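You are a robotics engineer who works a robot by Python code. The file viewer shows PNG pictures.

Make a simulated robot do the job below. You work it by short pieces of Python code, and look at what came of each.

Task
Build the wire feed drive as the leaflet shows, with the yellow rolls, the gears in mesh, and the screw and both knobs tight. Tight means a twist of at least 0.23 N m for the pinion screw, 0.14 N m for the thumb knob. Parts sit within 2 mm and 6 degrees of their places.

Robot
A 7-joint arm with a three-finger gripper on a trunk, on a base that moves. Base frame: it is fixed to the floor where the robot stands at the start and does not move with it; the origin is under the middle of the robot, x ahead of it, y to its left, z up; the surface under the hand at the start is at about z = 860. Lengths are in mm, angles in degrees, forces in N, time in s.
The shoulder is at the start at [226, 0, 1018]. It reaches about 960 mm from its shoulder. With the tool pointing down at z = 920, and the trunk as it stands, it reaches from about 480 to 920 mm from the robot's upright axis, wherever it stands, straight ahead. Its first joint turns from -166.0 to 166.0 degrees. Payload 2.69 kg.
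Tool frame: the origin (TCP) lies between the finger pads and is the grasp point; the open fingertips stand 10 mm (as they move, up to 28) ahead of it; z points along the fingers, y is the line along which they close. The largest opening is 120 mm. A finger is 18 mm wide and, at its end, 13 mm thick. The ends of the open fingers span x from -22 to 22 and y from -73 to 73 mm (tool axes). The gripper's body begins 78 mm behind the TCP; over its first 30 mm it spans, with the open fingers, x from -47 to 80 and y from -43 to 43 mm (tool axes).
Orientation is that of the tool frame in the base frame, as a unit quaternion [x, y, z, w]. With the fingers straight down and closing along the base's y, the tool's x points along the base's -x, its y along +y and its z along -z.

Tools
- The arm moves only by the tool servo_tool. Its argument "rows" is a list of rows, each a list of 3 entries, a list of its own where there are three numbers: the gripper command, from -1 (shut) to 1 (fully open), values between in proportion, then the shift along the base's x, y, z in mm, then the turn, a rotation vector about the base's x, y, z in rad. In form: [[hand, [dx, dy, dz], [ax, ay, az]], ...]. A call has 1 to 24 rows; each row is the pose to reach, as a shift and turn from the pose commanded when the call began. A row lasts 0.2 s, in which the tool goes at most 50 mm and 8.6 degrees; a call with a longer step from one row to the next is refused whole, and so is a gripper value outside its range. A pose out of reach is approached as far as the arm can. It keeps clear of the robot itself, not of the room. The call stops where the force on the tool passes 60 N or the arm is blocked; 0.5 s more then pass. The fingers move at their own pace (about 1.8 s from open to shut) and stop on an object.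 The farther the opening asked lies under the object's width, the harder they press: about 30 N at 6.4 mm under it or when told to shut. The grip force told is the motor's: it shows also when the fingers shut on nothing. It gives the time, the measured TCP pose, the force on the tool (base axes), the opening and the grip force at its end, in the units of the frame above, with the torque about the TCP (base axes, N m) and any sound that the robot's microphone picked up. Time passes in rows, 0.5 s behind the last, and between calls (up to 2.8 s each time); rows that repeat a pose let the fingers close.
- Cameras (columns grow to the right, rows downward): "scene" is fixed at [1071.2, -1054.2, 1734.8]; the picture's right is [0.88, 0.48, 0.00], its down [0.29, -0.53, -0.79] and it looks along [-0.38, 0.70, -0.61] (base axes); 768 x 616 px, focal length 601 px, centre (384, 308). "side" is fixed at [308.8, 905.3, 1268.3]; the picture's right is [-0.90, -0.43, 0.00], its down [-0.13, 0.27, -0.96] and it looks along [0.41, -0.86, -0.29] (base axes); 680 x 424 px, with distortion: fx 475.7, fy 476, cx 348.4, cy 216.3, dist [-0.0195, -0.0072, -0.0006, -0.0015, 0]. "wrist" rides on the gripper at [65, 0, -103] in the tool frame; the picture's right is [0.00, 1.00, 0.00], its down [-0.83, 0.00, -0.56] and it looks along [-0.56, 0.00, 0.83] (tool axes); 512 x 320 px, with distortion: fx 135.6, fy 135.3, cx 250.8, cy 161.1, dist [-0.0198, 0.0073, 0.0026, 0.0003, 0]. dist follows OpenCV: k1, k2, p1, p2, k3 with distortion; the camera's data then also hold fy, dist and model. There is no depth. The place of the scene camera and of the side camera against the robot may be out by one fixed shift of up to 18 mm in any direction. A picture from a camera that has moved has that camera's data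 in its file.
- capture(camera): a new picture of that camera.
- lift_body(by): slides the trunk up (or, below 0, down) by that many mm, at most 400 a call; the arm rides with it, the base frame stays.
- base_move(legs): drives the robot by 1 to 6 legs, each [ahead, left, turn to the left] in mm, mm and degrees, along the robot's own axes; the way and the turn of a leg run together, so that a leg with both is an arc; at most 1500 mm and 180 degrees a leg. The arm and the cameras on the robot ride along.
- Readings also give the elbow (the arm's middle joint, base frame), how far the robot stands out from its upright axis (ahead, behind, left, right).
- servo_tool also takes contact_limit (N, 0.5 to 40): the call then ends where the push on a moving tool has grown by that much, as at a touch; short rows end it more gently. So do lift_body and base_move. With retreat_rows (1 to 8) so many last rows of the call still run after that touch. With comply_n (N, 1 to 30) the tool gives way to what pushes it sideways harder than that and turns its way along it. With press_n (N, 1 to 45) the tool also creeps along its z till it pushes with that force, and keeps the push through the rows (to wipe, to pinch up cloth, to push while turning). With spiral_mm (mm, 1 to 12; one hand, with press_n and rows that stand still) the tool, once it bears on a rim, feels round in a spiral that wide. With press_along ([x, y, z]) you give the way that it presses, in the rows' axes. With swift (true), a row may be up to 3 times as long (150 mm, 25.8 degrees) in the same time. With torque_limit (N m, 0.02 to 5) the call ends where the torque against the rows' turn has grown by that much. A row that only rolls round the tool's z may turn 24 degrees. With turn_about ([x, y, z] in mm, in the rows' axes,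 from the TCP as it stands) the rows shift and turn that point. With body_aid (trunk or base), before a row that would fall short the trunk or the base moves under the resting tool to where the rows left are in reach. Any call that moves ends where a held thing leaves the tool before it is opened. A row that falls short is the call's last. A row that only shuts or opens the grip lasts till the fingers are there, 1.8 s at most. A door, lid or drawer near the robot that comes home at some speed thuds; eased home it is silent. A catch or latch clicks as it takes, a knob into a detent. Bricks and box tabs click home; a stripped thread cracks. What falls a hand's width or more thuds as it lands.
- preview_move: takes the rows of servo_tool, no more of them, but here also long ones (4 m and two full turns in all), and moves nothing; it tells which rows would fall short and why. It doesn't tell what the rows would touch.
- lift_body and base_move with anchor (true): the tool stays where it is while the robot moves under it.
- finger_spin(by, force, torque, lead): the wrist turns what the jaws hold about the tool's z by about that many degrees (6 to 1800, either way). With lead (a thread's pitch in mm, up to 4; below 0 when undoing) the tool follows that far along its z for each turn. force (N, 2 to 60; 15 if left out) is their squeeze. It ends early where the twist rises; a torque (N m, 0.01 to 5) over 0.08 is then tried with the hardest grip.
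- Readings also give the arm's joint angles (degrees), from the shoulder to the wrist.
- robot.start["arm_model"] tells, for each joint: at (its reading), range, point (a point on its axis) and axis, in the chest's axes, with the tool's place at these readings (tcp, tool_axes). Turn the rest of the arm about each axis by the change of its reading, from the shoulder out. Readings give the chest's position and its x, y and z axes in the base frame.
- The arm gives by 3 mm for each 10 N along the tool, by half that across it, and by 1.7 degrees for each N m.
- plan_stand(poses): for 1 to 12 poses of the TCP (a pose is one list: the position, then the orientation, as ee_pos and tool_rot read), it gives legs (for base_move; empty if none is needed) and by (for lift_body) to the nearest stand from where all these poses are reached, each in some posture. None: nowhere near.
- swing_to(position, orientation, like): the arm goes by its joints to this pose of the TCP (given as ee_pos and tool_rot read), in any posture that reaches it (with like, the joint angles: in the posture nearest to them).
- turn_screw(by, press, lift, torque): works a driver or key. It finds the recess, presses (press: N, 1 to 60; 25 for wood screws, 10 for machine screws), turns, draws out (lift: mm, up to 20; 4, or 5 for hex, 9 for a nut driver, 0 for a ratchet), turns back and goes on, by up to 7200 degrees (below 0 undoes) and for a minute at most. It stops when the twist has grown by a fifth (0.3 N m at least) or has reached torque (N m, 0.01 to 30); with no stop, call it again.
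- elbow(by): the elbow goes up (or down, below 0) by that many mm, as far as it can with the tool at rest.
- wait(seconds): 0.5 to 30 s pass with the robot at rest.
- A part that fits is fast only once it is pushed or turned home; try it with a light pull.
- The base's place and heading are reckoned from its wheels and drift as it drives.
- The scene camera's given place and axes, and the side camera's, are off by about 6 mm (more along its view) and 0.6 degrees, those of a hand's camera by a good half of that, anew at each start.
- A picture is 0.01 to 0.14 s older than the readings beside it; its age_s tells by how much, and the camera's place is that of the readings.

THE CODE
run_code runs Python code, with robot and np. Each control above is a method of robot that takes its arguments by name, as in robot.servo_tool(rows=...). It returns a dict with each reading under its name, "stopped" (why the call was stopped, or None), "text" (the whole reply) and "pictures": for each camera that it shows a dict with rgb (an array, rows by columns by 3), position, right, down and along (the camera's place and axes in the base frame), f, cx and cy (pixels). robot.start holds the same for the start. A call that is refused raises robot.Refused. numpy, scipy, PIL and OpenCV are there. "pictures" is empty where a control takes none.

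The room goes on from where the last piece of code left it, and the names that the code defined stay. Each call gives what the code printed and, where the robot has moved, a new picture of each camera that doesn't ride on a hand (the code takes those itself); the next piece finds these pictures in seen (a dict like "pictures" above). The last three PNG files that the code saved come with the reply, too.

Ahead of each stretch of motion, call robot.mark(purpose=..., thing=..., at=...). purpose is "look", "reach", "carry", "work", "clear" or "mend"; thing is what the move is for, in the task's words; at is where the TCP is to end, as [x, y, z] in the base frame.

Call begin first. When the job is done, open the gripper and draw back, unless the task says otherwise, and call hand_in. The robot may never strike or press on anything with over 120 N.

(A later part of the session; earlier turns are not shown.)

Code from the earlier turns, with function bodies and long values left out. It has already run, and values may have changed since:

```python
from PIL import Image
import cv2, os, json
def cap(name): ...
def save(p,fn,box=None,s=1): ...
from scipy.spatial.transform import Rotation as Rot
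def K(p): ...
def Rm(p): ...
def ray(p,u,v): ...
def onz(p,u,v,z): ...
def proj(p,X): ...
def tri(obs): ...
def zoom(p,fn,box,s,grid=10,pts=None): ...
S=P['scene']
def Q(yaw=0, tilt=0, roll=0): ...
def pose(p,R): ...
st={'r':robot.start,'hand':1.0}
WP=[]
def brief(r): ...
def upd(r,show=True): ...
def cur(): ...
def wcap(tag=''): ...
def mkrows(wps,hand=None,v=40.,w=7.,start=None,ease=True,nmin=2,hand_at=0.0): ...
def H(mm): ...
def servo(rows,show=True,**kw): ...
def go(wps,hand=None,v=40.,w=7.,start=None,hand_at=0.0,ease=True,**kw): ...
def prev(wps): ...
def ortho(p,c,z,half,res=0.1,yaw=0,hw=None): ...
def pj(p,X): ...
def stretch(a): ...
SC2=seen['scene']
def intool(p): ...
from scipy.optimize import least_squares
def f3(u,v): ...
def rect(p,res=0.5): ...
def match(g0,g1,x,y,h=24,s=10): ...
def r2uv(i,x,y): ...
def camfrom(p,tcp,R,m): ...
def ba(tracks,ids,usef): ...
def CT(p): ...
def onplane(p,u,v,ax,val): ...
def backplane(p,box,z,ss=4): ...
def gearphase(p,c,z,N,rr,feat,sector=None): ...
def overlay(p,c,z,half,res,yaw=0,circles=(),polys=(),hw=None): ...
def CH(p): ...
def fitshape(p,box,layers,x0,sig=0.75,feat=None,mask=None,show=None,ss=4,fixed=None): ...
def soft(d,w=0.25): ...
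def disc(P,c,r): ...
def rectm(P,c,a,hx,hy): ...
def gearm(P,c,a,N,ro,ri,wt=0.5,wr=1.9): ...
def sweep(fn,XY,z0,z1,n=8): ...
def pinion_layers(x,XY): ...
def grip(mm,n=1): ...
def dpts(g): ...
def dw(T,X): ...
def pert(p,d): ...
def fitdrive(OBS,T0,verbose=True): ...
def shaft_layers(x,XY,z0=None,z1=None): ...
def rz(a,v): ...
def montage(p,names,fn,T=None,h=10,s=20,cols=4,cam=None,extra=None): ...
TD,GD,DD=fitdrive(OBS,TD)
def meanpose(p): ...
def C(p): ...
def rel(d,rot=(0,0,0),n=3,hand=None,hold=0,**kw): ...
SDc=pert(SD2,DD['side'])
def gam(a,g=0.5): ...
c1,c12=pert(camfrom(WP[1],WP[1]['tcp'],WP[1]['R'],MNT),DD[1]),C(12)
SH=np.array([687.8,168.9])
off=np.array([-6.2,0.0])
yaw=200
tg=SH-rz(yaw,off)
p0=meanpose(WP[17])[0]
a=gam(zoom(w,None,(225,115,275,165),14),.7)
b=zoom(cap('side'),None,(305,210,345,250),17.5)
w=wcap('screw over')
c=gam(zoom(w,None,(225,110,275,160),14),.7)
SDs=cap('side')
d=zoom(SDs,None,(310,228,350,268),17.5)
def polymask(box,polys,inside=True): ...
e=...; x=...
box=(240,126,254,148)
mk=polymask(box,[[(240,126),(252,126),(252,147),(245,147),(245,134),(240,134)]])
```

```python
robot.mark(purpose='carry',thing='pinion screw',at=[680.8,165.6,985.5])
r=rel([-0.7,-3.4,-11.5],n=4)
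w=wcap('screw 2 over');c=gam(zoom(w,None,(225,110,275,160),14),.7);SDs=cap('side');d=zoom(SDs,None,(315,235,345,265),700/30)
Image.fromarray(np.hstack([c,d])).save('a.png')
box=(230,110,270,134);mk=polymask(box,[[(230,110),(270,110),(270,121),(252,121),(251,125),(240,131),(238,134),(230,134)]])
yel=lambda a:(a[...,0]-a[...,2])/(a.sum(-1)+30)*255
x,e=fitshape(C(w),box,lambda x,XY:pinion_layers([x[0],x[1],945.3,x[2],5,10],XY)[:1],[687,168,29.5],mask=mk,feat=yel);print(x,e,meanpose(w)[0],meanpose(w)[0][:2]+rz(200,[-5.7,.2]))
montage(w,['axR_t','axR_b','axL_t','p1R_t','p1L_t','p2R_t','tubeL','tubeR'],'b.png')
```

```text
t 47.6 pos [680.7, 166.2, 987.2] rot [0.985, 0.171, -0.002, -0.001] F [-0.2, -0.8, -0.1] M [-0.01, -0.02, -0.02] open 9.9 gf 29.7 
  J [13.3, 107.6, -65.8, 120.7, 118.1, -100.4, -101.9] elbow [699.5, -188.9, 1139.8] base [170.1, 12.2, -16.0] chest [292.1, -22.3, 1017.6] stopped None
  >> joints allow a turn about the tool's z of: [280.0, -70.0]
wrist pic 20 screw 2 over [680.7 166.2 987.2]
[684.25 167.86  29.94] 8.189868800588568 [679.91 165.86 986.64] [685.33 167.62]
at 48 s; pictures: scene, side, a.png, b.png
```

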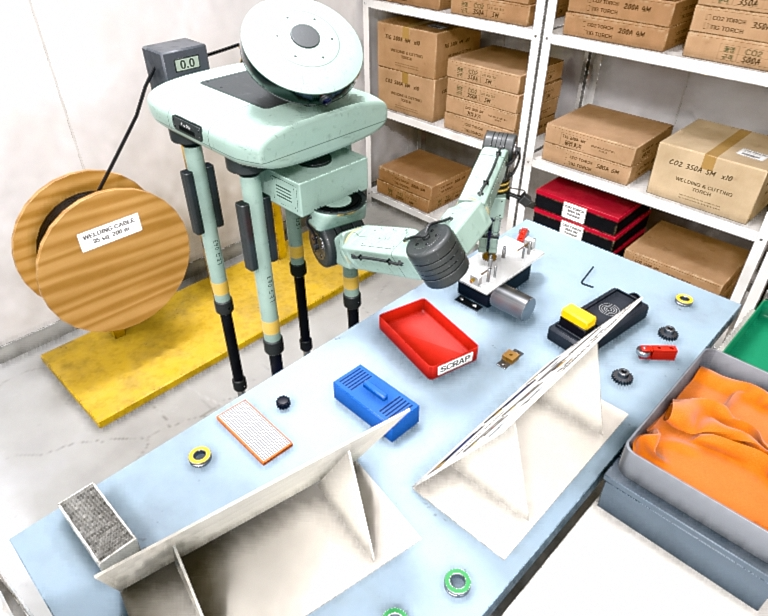

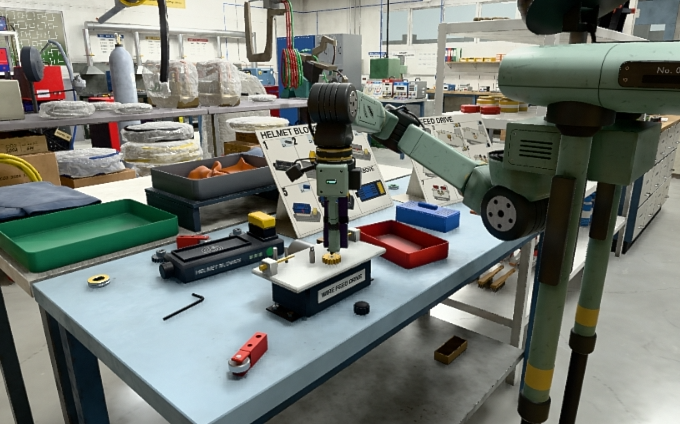

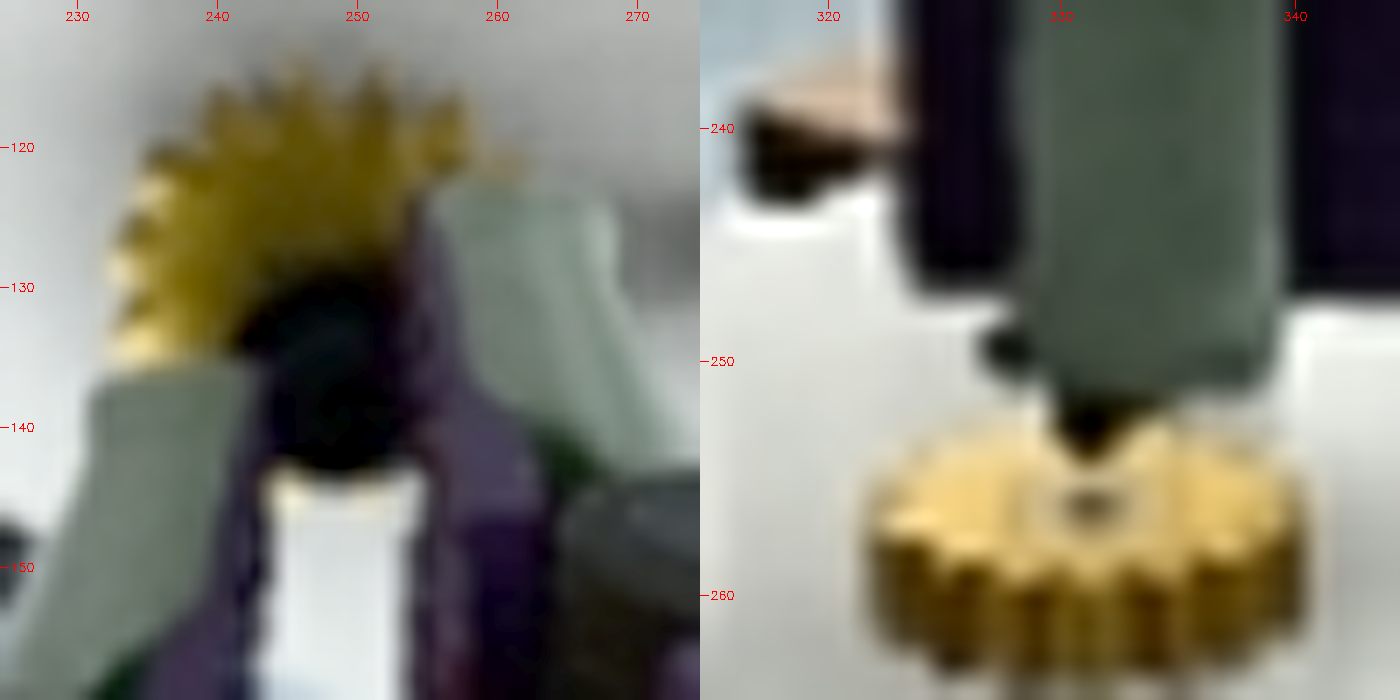

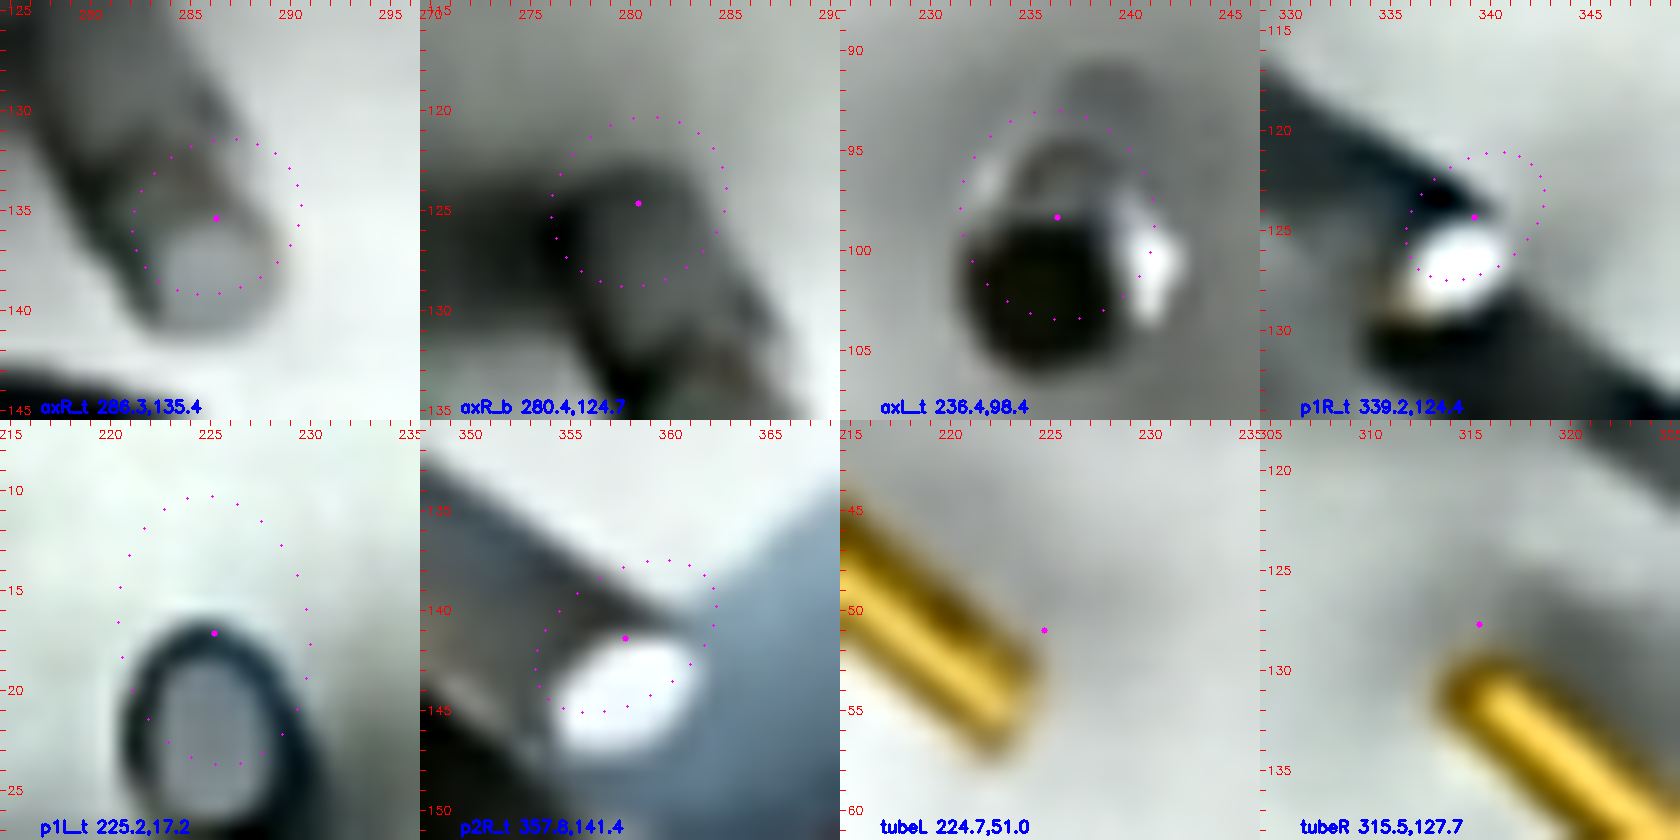

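```python
def down(d,dist,step=1.0,lim=4,first=0.0):
    h=st['hand'];st['cmd']=None
    n=int(round((dist-first)/step))
    return servo(([[h,[d[0],d[1],-first],[0,0,0]]] if first else [])+[[h,[d[0],d[1],-first-step*(i+1)],[0,0,0]] for i in range(n)],contact_limit=lim)
def look2(tag,fn='a.png',wb=(225,110,275,160),sb=(315,235,345,265),g=.7):
    w=wcap(tag);c=gam(zoom(w,None,wb,700/(wb[3]-wb[1])),g);s=cap('side');w['side']=s;d=zoom(s,None,sb,700/(sb[3]-sb[1]))
    Image.fromarray(np.hstack([c[:698],d[:698]])).save(fn);print('mean pose',meanpose(w)[0],'lean',np.degrees(meanpose(w)[1].apply([0,0,1])[:2]));return w
robot.mark(purpose='carry',thing='pinion screw',at=[680,166.6,979])
r=down([-0.25,0.7],14,lim=4,first=2)
w=look2('screw in')
```

```text
t 50.3 pos [680.7, 166.1, 977.3] rot [0.985, 0.171, -0.002, -0.001] F [-0.3, -0.1, 0.9] M [0.03, 0.03, 0.02] open 9.9 gf 29.6 
  J [13.2, 106.8, -66.5, 121.5, 117.1, -100.0, -101.5] elbow [697.7, -185.0, 1131.6] base [170.1, 12.2, -16.0] chest [292.1, -22.3, 1017.6] stopped stopped in row 11: the force on the tool changed by as much as was asked; the commanded pose now lies on the row's line, as far along as the tool got
  >> joints allow a turn about the tool's z of: [280.0, -70.0] | stopped in row 11: the force on the tool changed by as much as was asked; the commanded pose now lies on the row's line, as far along as the tool got
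wrist pic 21 screw in [680.7 166.1 977.3]
mean pose [679.8  166.5  977.88] lean [-0.28  0.1 ]
at 50 s; pictures: scene, side, a.png
```

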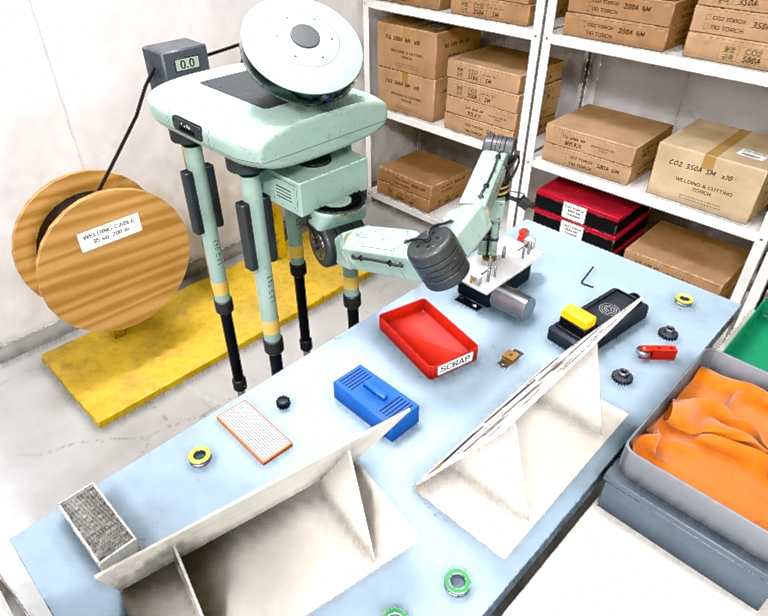

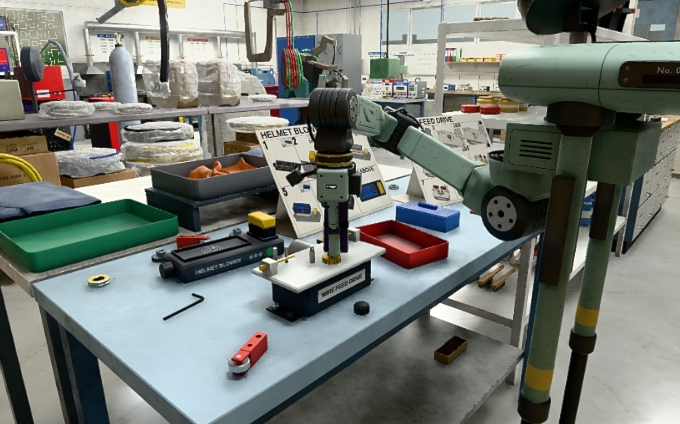

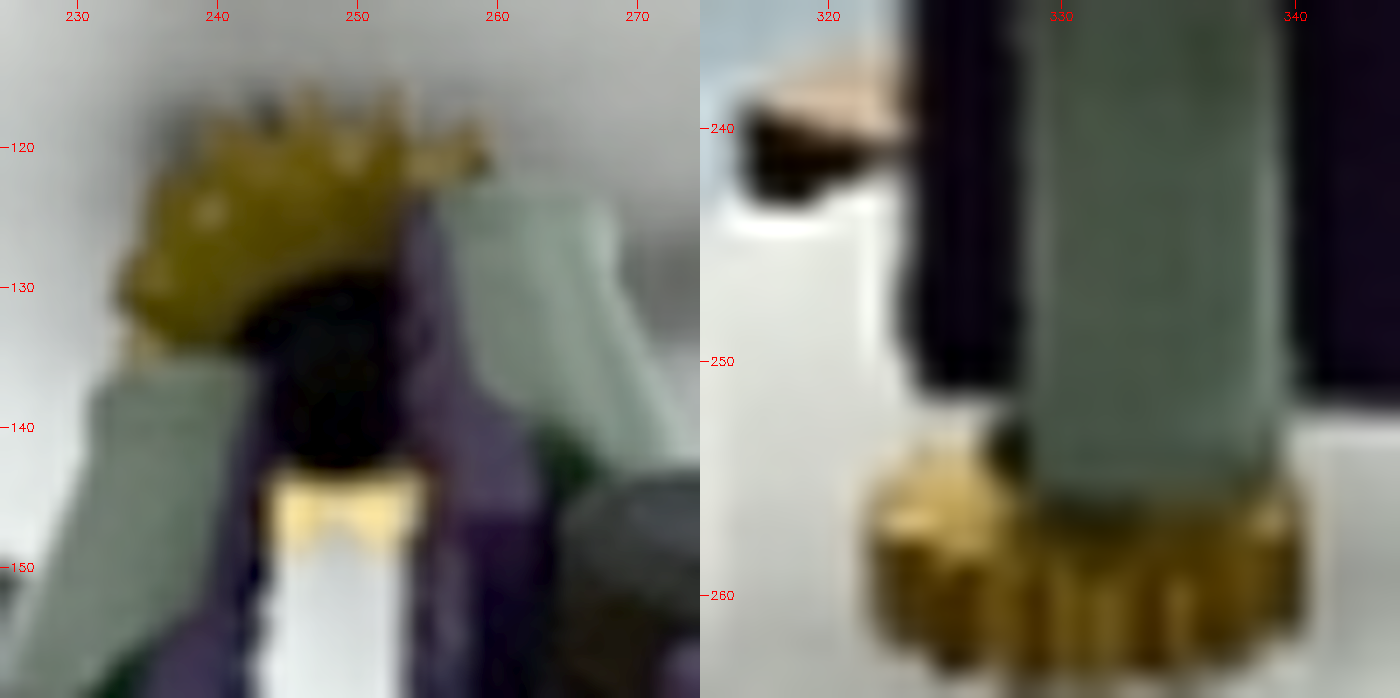

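```python
def yawof(R): x=R.apply([-1,0,0]);return np.degrees(np.arctan2(x[1],x[0]))%360
def twist(deg,off=(0,0),step=8.3,dz=0,dxy=(0,0),hand=None,pre=0,**kw):
    h=st['hand'] if hand is None else hand;n=int(np.ceil(abs(deg)/step));st['cmd']=None
    rows=[[h,[0,0,0],[0,0,0]]]*pre+[[h,[dxy[0]*(i+1)/n,dxy[1]*(i+1)/n,dz*(i+1)/n],[0,0,float(np.radians(deg*(i+1)/n))]] for i in range(n)]
    if np.any(off): kw['turn_about']=[*map(float,rz(yawof(cur()[1]),off)),0.0]
    return servo(rows,**kw)
robot.mark(purpose='work',thing='pinion screw',at=[690,172,977])
r=twist(-160,(-5.7,0.1),pre=2,press_n=4)
w=look2('screw stroke1')
```

```text
t 55.1 pos [692.1, 172.6, 976.7] rot [-0.342, 0.94, 0.002, 0.003] F [5.3, 3.7, 4.6] M [0.05, -0.06, 0.07] open 9.9 gf 29.9 
  J [19.1, 125.0, -75.7, 119.8, 126.7, -83.4, 47.3] elbow [645.6, -188.1, 1230.1] base [170.1, 12.2, -15.9] chest [292.3, -22.2, 1017.6] stopped None
  >> joints allow a turn about the tool's z of: [120.0, -230.0]
wrist pic 22 screw stroke1 [692.1 172.6 976.7]
mean pose [691.61 172.58 977.05] lean [0.28 0.34]
at 55 s; pictures: scene, side, a.png
```

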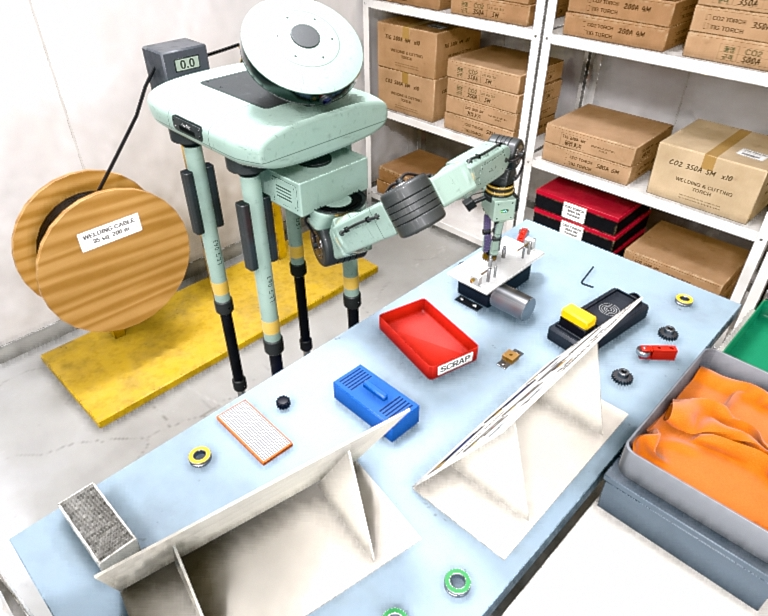

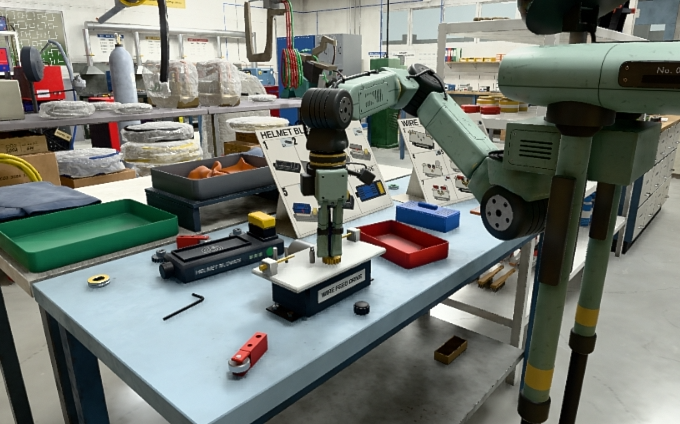

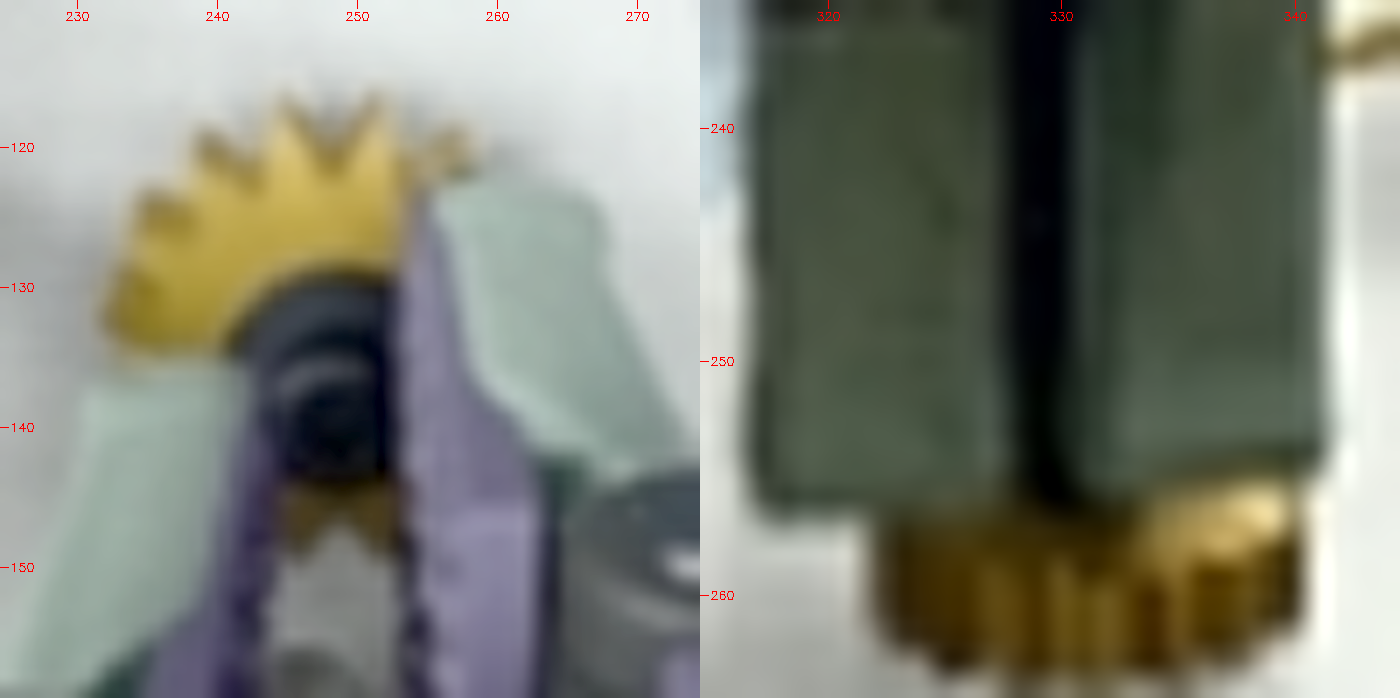

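```python
robot.mark(purpose='work',thing='pinion screw',at=[688,169,977.5])
h=H(18)
rows=[[h,[0.4,0.3,1.7],[0,0,0]]]*3+[[h,[0.4+(-3.3)*min(1,(i+1)/7),0.3+(-3.8)*min(1,(i+1)/7),1.7],[0,0,float(np.radians(8.5*(i+1)))]] for i in range(10)]
r=servo(rows)
w=look2('screw centred',wb=(225,115,275,165))
x,e=fitshape(CH(w),(241,129,257,153),lambda x,XY:[disc(XY(-28.3),x,9)],[0,0]);print(x,e)
```

```text
t 58.1 pos [686.4, 168.9, 976.8] rot [0.885, -0.465, -0.002, 0.0] F [0.2, -0.3, -0.4] M [-0.01, 0.01, -0.02] open 17.9 gf 0.1 
  J [11.9, 104.9, -66.2, 120.4, 115.5, -101.8, -26.3] elbow [706.0, -183.1, 1126.0] base [170.1, 12.2, -16.0] chest [292.1, -22.3, 1017.5] stopped None
  >> joints allow a turn about the tool's z of: [200.0, -150.0]
wrist pic 23 screw centred [686.4 168.9 976.8]
mean pose [686.36 168.99 976.43] lean [-0.12  0.1 ]
[0.28 0.41] 13.125018986466502
at 58 s; pictures: scene, side, a.png
```

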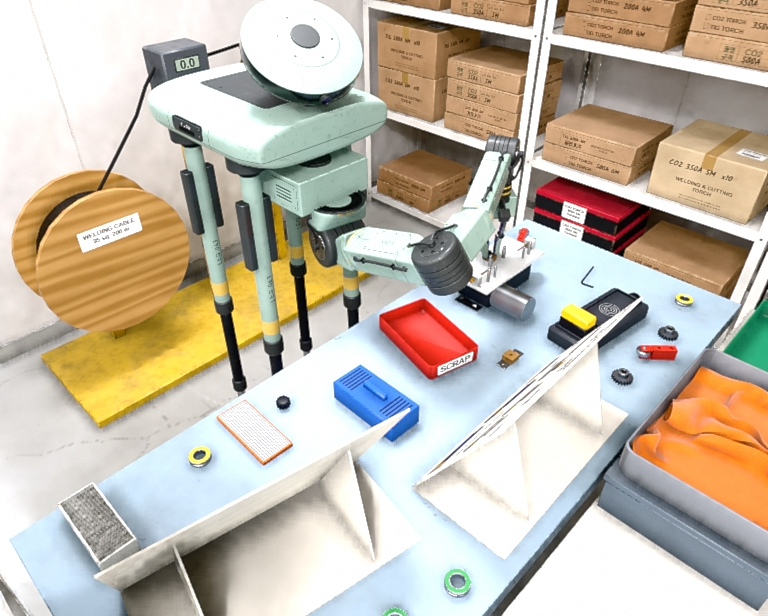

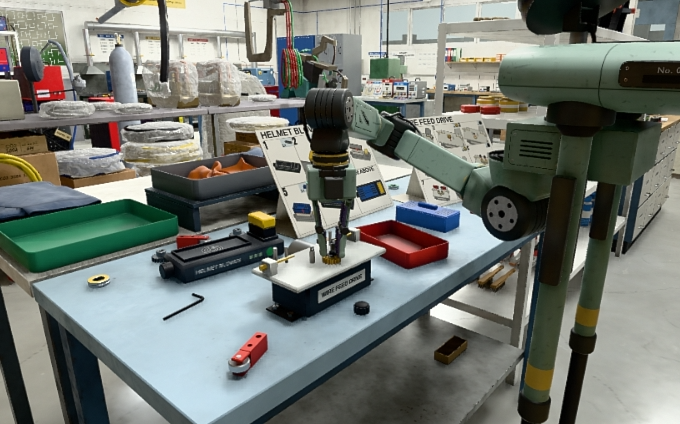

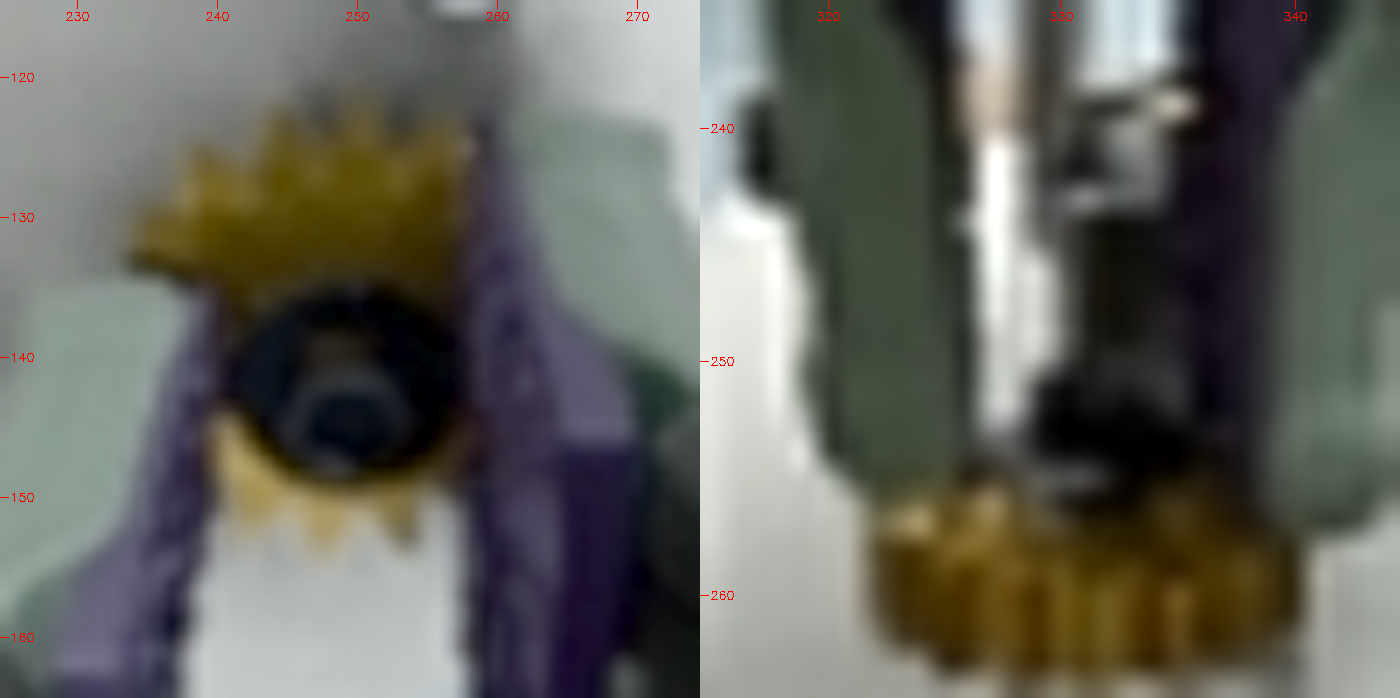

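```python
def spin(**kw):
    r=robot.finger_spin(**kw);upd(r);st['cmd']=None;st['hand']=H(r['opening'])
    print('  >>',' | '.join(l for l in r['text'].split('\n') if l.split(':')[0] not in ('t','ee_pos','tool_rot','force','moment','opening','grasp_force','joint angles','elbow','trunk travel left (down, up)','robot x, y, heading','stands out','chest position','chest axes')),'yaw',yawof(cur()[1]));return r
r=rel([0,0,1.2],n=1)
r=spin(by=180,force=15,lead=1.0,torque=0.3)
w=look2('screw spin1',wb=(225,115,275,165))
```

```text
t 58.7 pos [688.0, 167.0, 979.1] rot [0.886, -0.464, -0.002, 0.0] F [0.1, -0.1, 0.5] M [-0.01, -0.04, 0.0] open 17.9 gf 0.1 
  J [12.0, 104.9, -65.9, 120.3, 115.6, -102.0, -26.5] elbow [705.9, -182.2, 1123.8] base [170.1, 12.2, -16.0] chest [292.1, -22.4, 1017.5] stopped None
  >> joints allow a turn about the tool's z of: [210.0, -150.0]
t 64.7 pos [685.4, 166.5, 977.9] rot [0.464, 0.886, 0.001, -0.001] F [-0.5, -0.1, 0.6] M [0.01, 0.02, 0.02] open 12.9 gf 0.0 
  J [16.9, 115.8, -70.9, 120.8, 121.7, -91.4, 148.1] elbow [675.3, -193.5, 1185.6] base [170.0, 12.2, -16.0] chest [291.9, -22.3, 1018.0] stopped None
  >> mean force: [-0.09, -0.4, 0.3] | fingers rolled: 180.0 | strokes: 2 yaw 304.71778061254594
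wrist pic 24 screw spin1 [685.4 166.5 977.9]
mean pose [684.99 166.9  978.15] lean [-0.05  0.18]
at 65 s; pictures: scene, side, a.png
```

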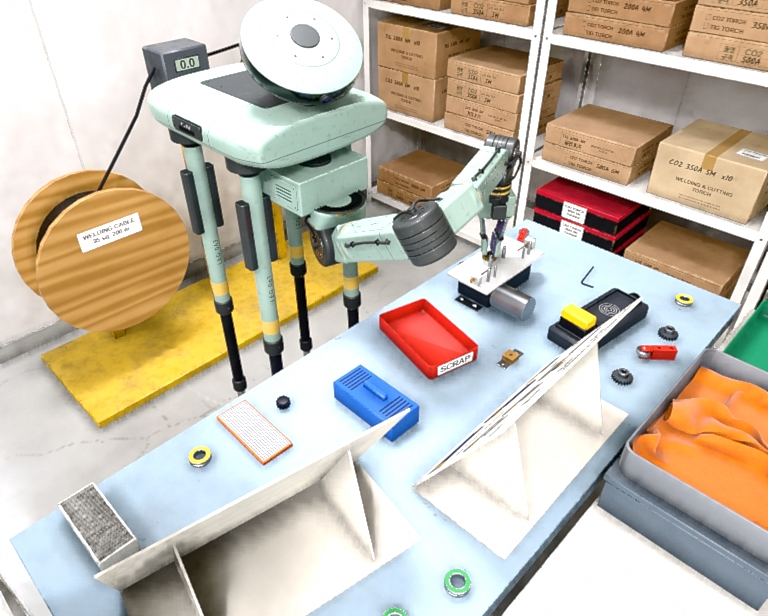

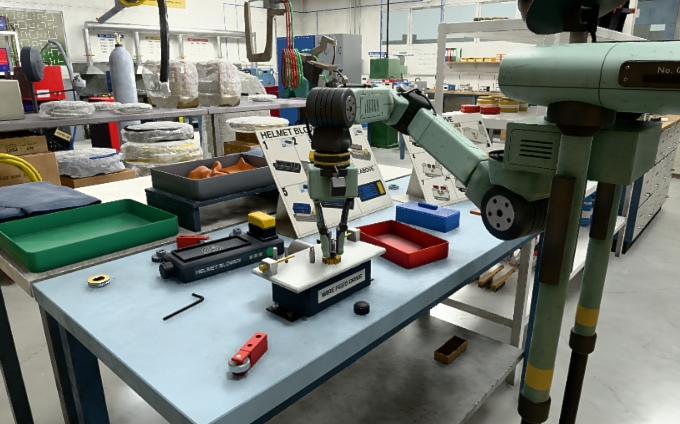

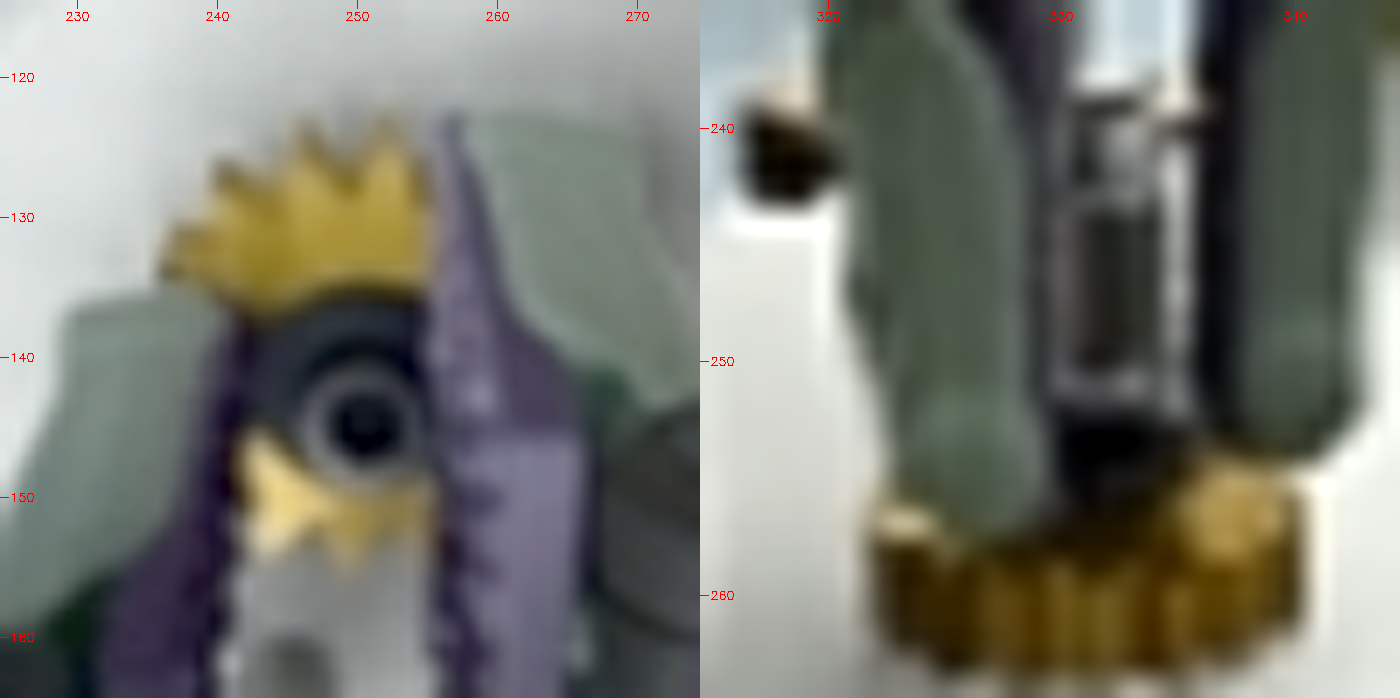

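```python
r=spin(by=1260,force=15,lead=0.9,torque=0.32)
w=look2('screw spin2',wb=(225,115,275,165))
```

```text
t 130.4 pos [687.3, 168.2, 974.9] rot [-0.665, 0.747, 0.0, 0.003] F [0.3, 0.3, -0.1] M [0.01, 0.0, 0.02] open 52.8 gf 0.0 
  J [13.9, 109.3, -68.4, 120.8, 117.5, -97.2, 13.1] elbow [694.4, -188.7, 1147.4] base [170.8, 15.0, -16.3] chest [291.3, -22.4, 1017.1] stopped the twist at the wrist rose to the torque asked for
  >> mean force: [5.47, 0.61, -0.87] | fingers rolled: 1137.0 | strokes: 10 | stopped: the twist at the wrist rose to the torque asked for yaw 83.35322753747607
wrist pic 25 screw spin2 [687.3 168.2 974.9]
mean pose [687.16 167.98 974.59] lean [0.26 0.22]
at 130 s; pictures: scene, side, a.png
```

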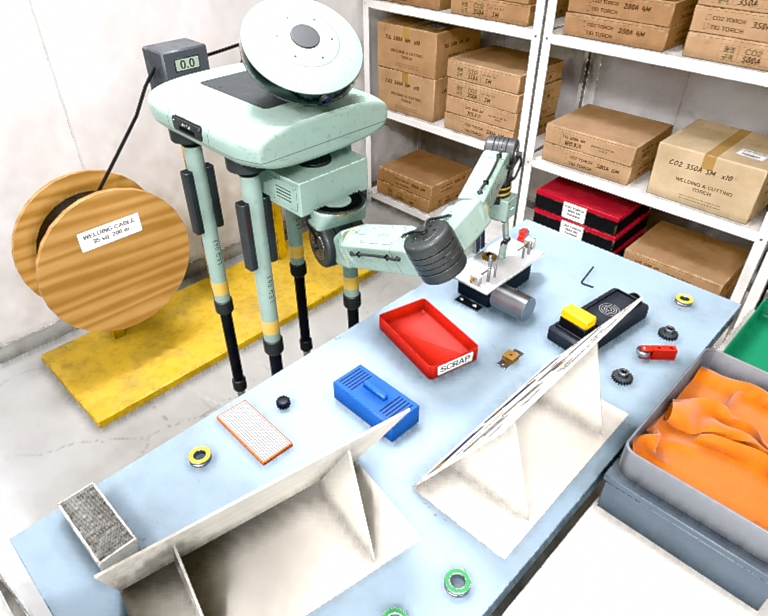

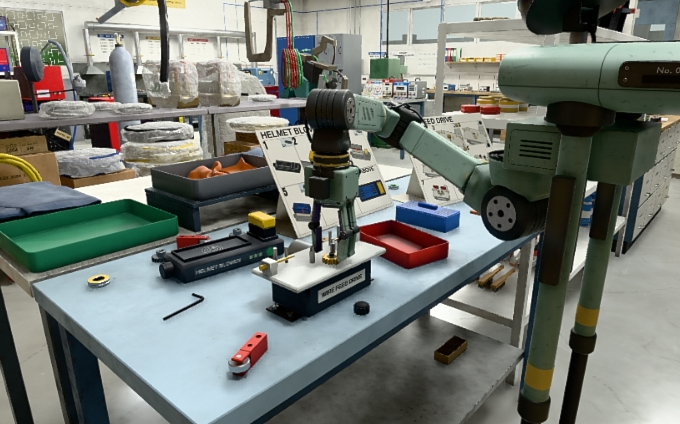

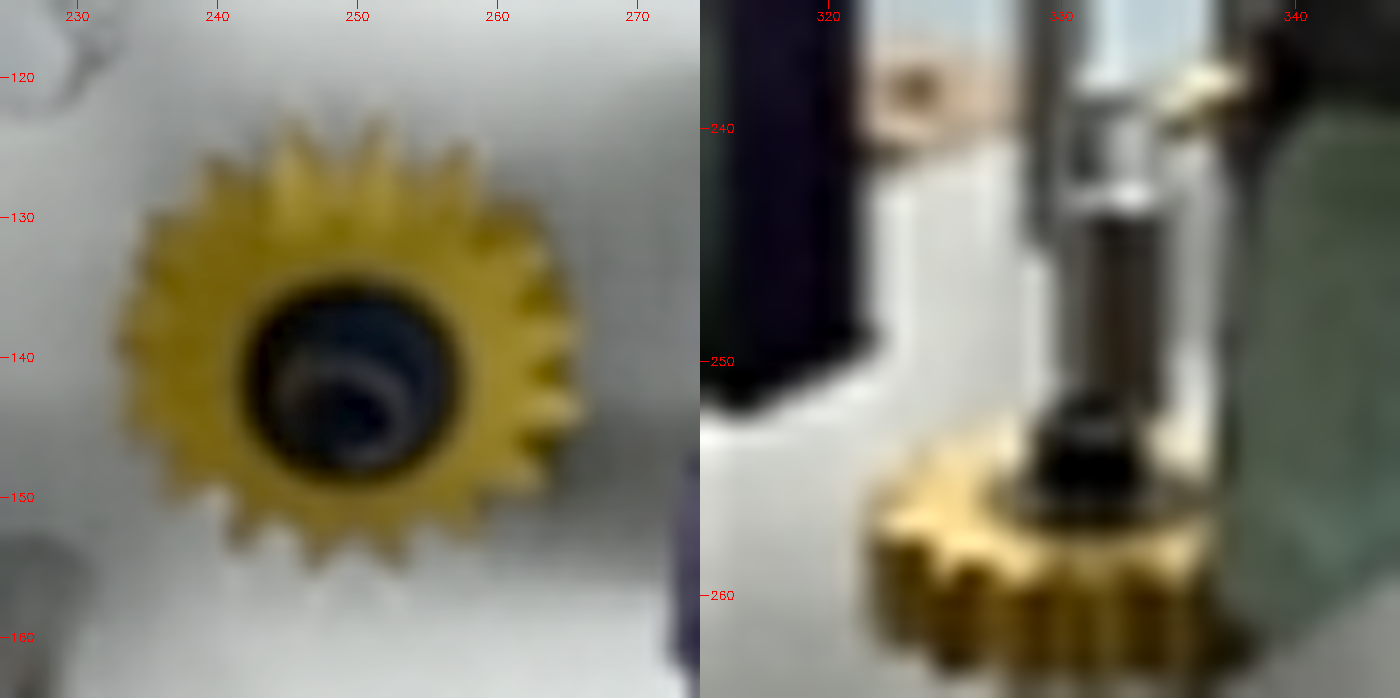

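```python
x,e=fitshape(C(25),(229,118,270,158),lambda x,XY:pinion_layers([x[0],x[1],945.3,x[2],5,10],XY)[:1]+[disc(XY(946.3),x,9)],[687,168,29.5],feat=yel);print('pinion',x,e)
# scene camera correction from known points
kn=[((160.5,494.3),(436.2,-706,870)),((199,454.5),(436,-610.3,872)),((510.6,353.3),(838.5,-80.7,875.5)),((504,246.5),dw(TD,dpts(GD)['axL_t'])),((489,268.5),dw(TD,dpts(GD)['p2R_t'])),((495.3,265.8),dw(TD,dpts(GD)['p1R_t'])),((530,241.5),dw(TD,dpts(GD)['p2L_t']))]
s=least_squares(lambda d:np.r_[(pj(pert(S,d),[k[1] for k in kn])-[k[0] for k in kn]).ravel()/.4,d/[12,12,12,.6,.6,.6]],np.zeros(6));print(s.x,s.fun[:14]*.4);SCd=s.x;SCc=pert(S,s.x)
c7=C(7)
print('gearA',*tri([(SCc,669,327.9),(SDc,160.7,250.3),(c7,62.7,172.3),(c1,322.3,216.3)]))
print('gearB',*tri([(SCc,623.2,371),(SDc,237.3,229.7)]))
print('roll2',*tri([(SCc,684,297.8),(SDc,98.5,278),(c7,117,211.3)]))
print('arm1 big',*tri([(SCc,671,347.6),(SDc,181.5,235.8),(c7,5.3,145)]))
print('arm1 small',*tri([(SCc,658.6,347.2),(SDc,191.5,235.9),(c7,7,136.7)]))
print('arm2 big',*tri([(SDc,257.8,335.6),(c7,271.4,202.6),(C(19),85.5,40.7)]))
print('arm2 small',*tri([(SDc,249.3,344.6),(c7,274.7,209),(C(19),57.7,33)]))
print('knob1',onz(SCc,282.6,400.4,876),'knob2',*tri([(SDc,361.2,304),(c7,303,122.5),(C(0),245.3,120.5),(C(10),304,129.5)]))
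def clear(c,yaw,op,obs,xo=0):
    """least gap between the finger ends (TCP at c, drive frame yaw) and round obstacles"""
    out=[]
    for (a,b,r_) in obs:
        q=rz(-yaw,np.array([a,b])-c)
        d=lambda hx,y0,y1:np.hypot(max(abs(q[0])-hx,0),max(y0-q[1],q[1]-y1,0))-r_
        out.append(min(d(22,op/2,op/2+13.5),d(9,-op/2-13.5,-op/2)))
    return min(out)
fixed=[(0,0,5)]+[(44.2,k*b,2) for k in(1,-1) for b in range(54,105,3)]+[(59.2,k*59.4,3) for k in(1,-1)]+[(59.2,k*85.4,4) for k in(1,-1)]
for nm,k,op,orad in(('gear R first',-1,29,5),('gear L first',1,29,5),('gear R 2nd',-1,29,11),('gear L 2nd',1,29,11),('roll R first',-1,46,11),('roll L first',1,46,11),('roll R 2nd',-1,46,20),('roll L 2nd',1,46,20)):
    print(nm,' '.join(f'{y}:{clear(np.array([22.8,k*28.2]),y+15.6,op,fixed+[(22.8,-k*28.2,orad)]):.0f}' for y in range(-90,270,10)))
```

```text
pinion [686.6  168.85  29.77] 17.87804200891542
[ -1.17 -18.31   0.85   0.47   0.3   -0.05] [-0.16  0.21  0.23 -0.15 -0.33  0.09  0.28 -0.09 -0.11  0.05  0.03 -0.19  0.07  0.04]
gearA [1126.34  165.8   880.31] [array([-0.4,  1. ]), array([0.8, 0.6]), array([ 0.2, -0.5]), array([1.8, 1.6])]
gearB [1063.35  -28.86  881.18] [array([-0.5,  0.1]), array([-0.3, -0.1])]
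roll2 [1141.51  320.26  872.76] [array([-0.4,  0.5]), array([0.1, 0.3]), array([-0.4,  0.6])]
arm1 big [1139.37   88.66  889.26] [array([-0.1, -0.4]), array([-0.3,  0.4]), array([-1.1, -0.5])]
arm1 small [1116.39   78.28  889.14] [array([ 0.3, -0.5]), array([0. , 0.4]), array([-0.6, -0.6])]
arm2 big [704.16 381.05 887.62] [array([0.9, 0.3]), array([0.1, 0.4]), array([-0.1, -1.2])]
arm2 small [700.6  407.36 887.83] [array([0.9, 0.3]), array([0. , 0.2]), array([-0.7, -1.4])]
knob1 [ 490.28 -431.52  876.  ] knob2 [611.47 199.   876.4 ] [array([ 0.6, -0.1]), array([0.1, 0.1]), array([0.7, 0.5]), array([-0.2, -0.6])]
gear R first -90:7 -80:10 -70:15 -60:12 -50:8 -40:5 -30:2 -20:-2 -10:-3 0:0 10:2 20:3 30:3 40:2 50:-1 60:-4 70:-1 80:3 90:6 100:10 110:14 120:14 130:10 140:6 150:3 160:-1 170:-2 180:1 190:2 200:3 210:3 220:2 230:0 240:-2 250:0 260:4
gear L first -90:-2 -80:0 -70:2 -60:3 -50:3 -40:2 -30:0 -20:-2 -10:-0 0:4 10:6 20:10 30:14 40:13 50:9 60:6 70:3 80:-1 90:-3 100:-0 110:2 120:3 130:3 140:2 150:-0 160:-3 170:-2 180:3 190:6 200:9 210:13 220:14 230:10 240:6 250:3 260:-0
gear R 2nd -90:7 -80:10 -70:13 -60:10 -50:8 -40:5 -30:2 -20:-2 -10:-3 0:0 10:2 20:3 30:3 40:2 50:-1 60:-4 70:-1 80:3 90:6 100:10 110:14 120:14 130:10 140:6 150:3 160:-1 170:-2 180:1 190:2 200:3 210:3 220:2 230:0 240:-2 250:0 260:4
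gear L 2nd -90:-2 -80:0 -70:2 -60:3 -50:3 -40:2 -30:0 -20:-2 -10:-0 0:4 10:6 20:10 30:14 40:13 50:9 60:6 70:3 80:-1 90:-3 100:-0 110:2 120:3 130:3 140:2 150:-0 160:-3 170:-2 180:3 190:6 200:9 210:11 220:14 230:10 240:6 250:3 260:-0
roll R first -90:11 -80:16 -70:13 -60:7 -50:3 -40:4 -30:2 -20:-2 -10:-5 0:-5 10:-5 20:-5 30:-5 40:-5 50:-5 60:-5 70:-1 80:4 90:9 100:15 110:20 120:20 130:14 140:9 150:4 160:-1 170:-2 180:-2 190:-5 200:-5 210:-5 220:-4 230:-2 240:-2 250:0 260:5
roll L first -90:-2 -80:-2 -70:-4 -60:-5 -50:-5 -40:-5 -30:-2 -20:-2 -10:-0 0:4 10:10 20:15 30:20 40:20 50:14 60:9 70:3 80:-1 90:-5 100:-5 110:-5 120:-5 130:-5 140:-5 150:-5 160:-5 170:-2 180:3 190:4 200:3 210:8 220:14 230:16 240:10 250:4 260:-0
roll R 2nd -90:11 -80:9 -70:4 -60:-2 -50:-6 -40:-5 -30:-2 -20:-2 -10:-5 0:-5 10:-5 20:-6 30:-5 40:-5 50:-5 60:-5 70:-1 80:4 90:9 100:15 110:17 120:11 130:5 140:1 150:-1 160:-1 170:-2 180:-2 190:-5 200:-5 210:-5 220:-4 230:-2 240:-2 250:0 260:5
roll L 2nd -90:-2 -80:-2 -70:-4 -60:-5 -50:-5 -40:-5 -30:-2 -20:-2 -10:-0 0:-1 10:1 20:6 30:11 40:18 50:14 60:9 70:3 80:-1 90:-5 100:-5 110:-5 120:-5 130:-6 140:-5 150:-5 160:-5 170:-2 180:-2 190:-5 200:-6 210:-1 220:5 230:9 240:10 250:4 260:-0
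at 130 s; pictures: none, as the robot has not moved
```

```python
AM=robot.start['arm_model'];AT=np.array(AM['at']);RG=np.array(AM['range']);APT=np.array(AM['point']);AAX=np.array(AM['axis']);AAX/=np.linalg.norm(AAX,axis=1)[:,None]
def fk(q):
    R=np.eye(3);t=np.zeros(3);pts=[]
    for i in range(7):
        pts.append(R@APT[i]+t);Ri=Rot.from_rotvec(AAX[i]*np.radians(q[i]-AT[i])).as_matrix()
        t=R@(APT[i]-Ri@APT[i])+t;R=R@Ri
    return R@np.array(AM['tcp'])+t,R@np.array(AM['tool_axes']).T,np.array(pts)
def ik(p,R,chest,hd,q0):
    Rb=Rot.from_euler('z',hd,degrees=True);pl=Rb.inv().apply(np.array(p)-chest);Rl=(Rb.inv()*R).as_matrix()
    def res(q):
        a,b,_=fk(q);m=np.minimum(q-RG[:,0],RG[:,1]-q)
        return np.r_[a-pl,np.degrees(Rot.from_matrix(b@Rl.T).as_rotvec())*3,np.exp(-np.clip(m,-10,200)/10)*.5]
    s=least_squares(res,q0);q=s.x;return q,np.minimum(q-RG[:,0],RG[:,1]-q).min(),np.linalg.norm(s.fun[:3]),Rb.apply(fk(q)[2][3])+chest
ch0=np.array(st['r']['chest position']);q0=np.array(st['r']['joint angles'])
for left in (380,430):
    ch=ch0+np.r_[rz(-16,[0,left]),0];print(left)
    for nm,p,y in(('gB',[1063,-29,900],-40),('gBup',[1040,-20,1000],-40),('gA',[1126,166,900],0),('r2',[1141,320,890],0),('a1',[1125,83,905],25),('axR',[702,135,975],115),('axRup',[702,135,1030],115),('axL',[717,190,975],33),('axLup',[717,190,1030],33)):
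        q,m,e,el=ik(p,Q(y),ch,-16,np.array([60,100,-70,100,100,-100,0.]));print(' ',nm,q.round(),round(m,1),round(e,1),el.round())
zoom(SC2,'a.png',(400,280,680,570),4,20)
```

```text
380
  gB [ 42. 103. -95.  52. 103. -95.  35.] 20.4 0.0 [ 709.   38. 1098.]
  gBup [  43.  111.  -91.   52.  107. -102.   35.] 12.5 0.0 [ 695.   46. 1147.]
  gA [ 27. 103. -93.  59. 103. -95.  16.] 20.4 0.0 [ 772.  101. 1099.]
  r2 [ 14. 103. -93.  60. 102. -94.  30.] 21.2 0.0 [ 814.  169. 1094.]
  a1 [ 29. 104. -96.  49. 104. -95. -21.] 20.0 0.0 [ 766.   94. 1100.]
  axR [ 99. 107. -59. 136. 125. -98. -87.] 11.4 0.0 [ 376.   -5. 1140.]
  axRup [  99.  111.  -52.  129.  131. -102.  -89.] 12.7 0.0 [ 379.    6. 1166.]
  axL [ 89. 107. -56. 138. 127. -98.   8.] 8.6 0.0 [ 431.  -19. 1140.]
  axLup [  89.  111.  -50.  132.  133. -102.    6.] 12.9 0.0 [ 431.   -8. 1166.]
430
  gB [ 42. 104. -97.  45. 104. -95.  27.] 20.3 0.0 [ 722.   84. 1097.]
  gBup [  43.  111.  -94.   45.  108. -103.   27.] 12.4 0.0 [ 708.   93. 1146.]
  gA [ 32. 103. -93.  59. 103. -95.  12.] 20.4 0.0 [ 768.  128. 1099.]
  r2 [ 21. 103. -92.  65. 102. -94.  28.] 21.3 0.0 [ 808.  181. 1095.]
  a1 [ 32. 104. -97.  46. 104. -95. -27.] 19.9 0.0 [ 768.  129. 1100.]
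  axR [105. 107. -61. 132. 122. -98. -98.] 15.1 0.0 [ 356.   58. 1140.]
  axRup [ 105.  111.  -55.  126.  128. -103.  -99.] 12.5 0.0 [ 361.   68. 1166.]
  axL [ 98. 107. -58. 136. 125. -98.  -4.] 10.9 0.0 [ 395.   42. 1140.]
  axLup [  98.  111.  -52.  130.  131. -102.   -5.] 12.7 0.0 [ 398.   52. 1166.]
at 130 s; pictures: a.png
```

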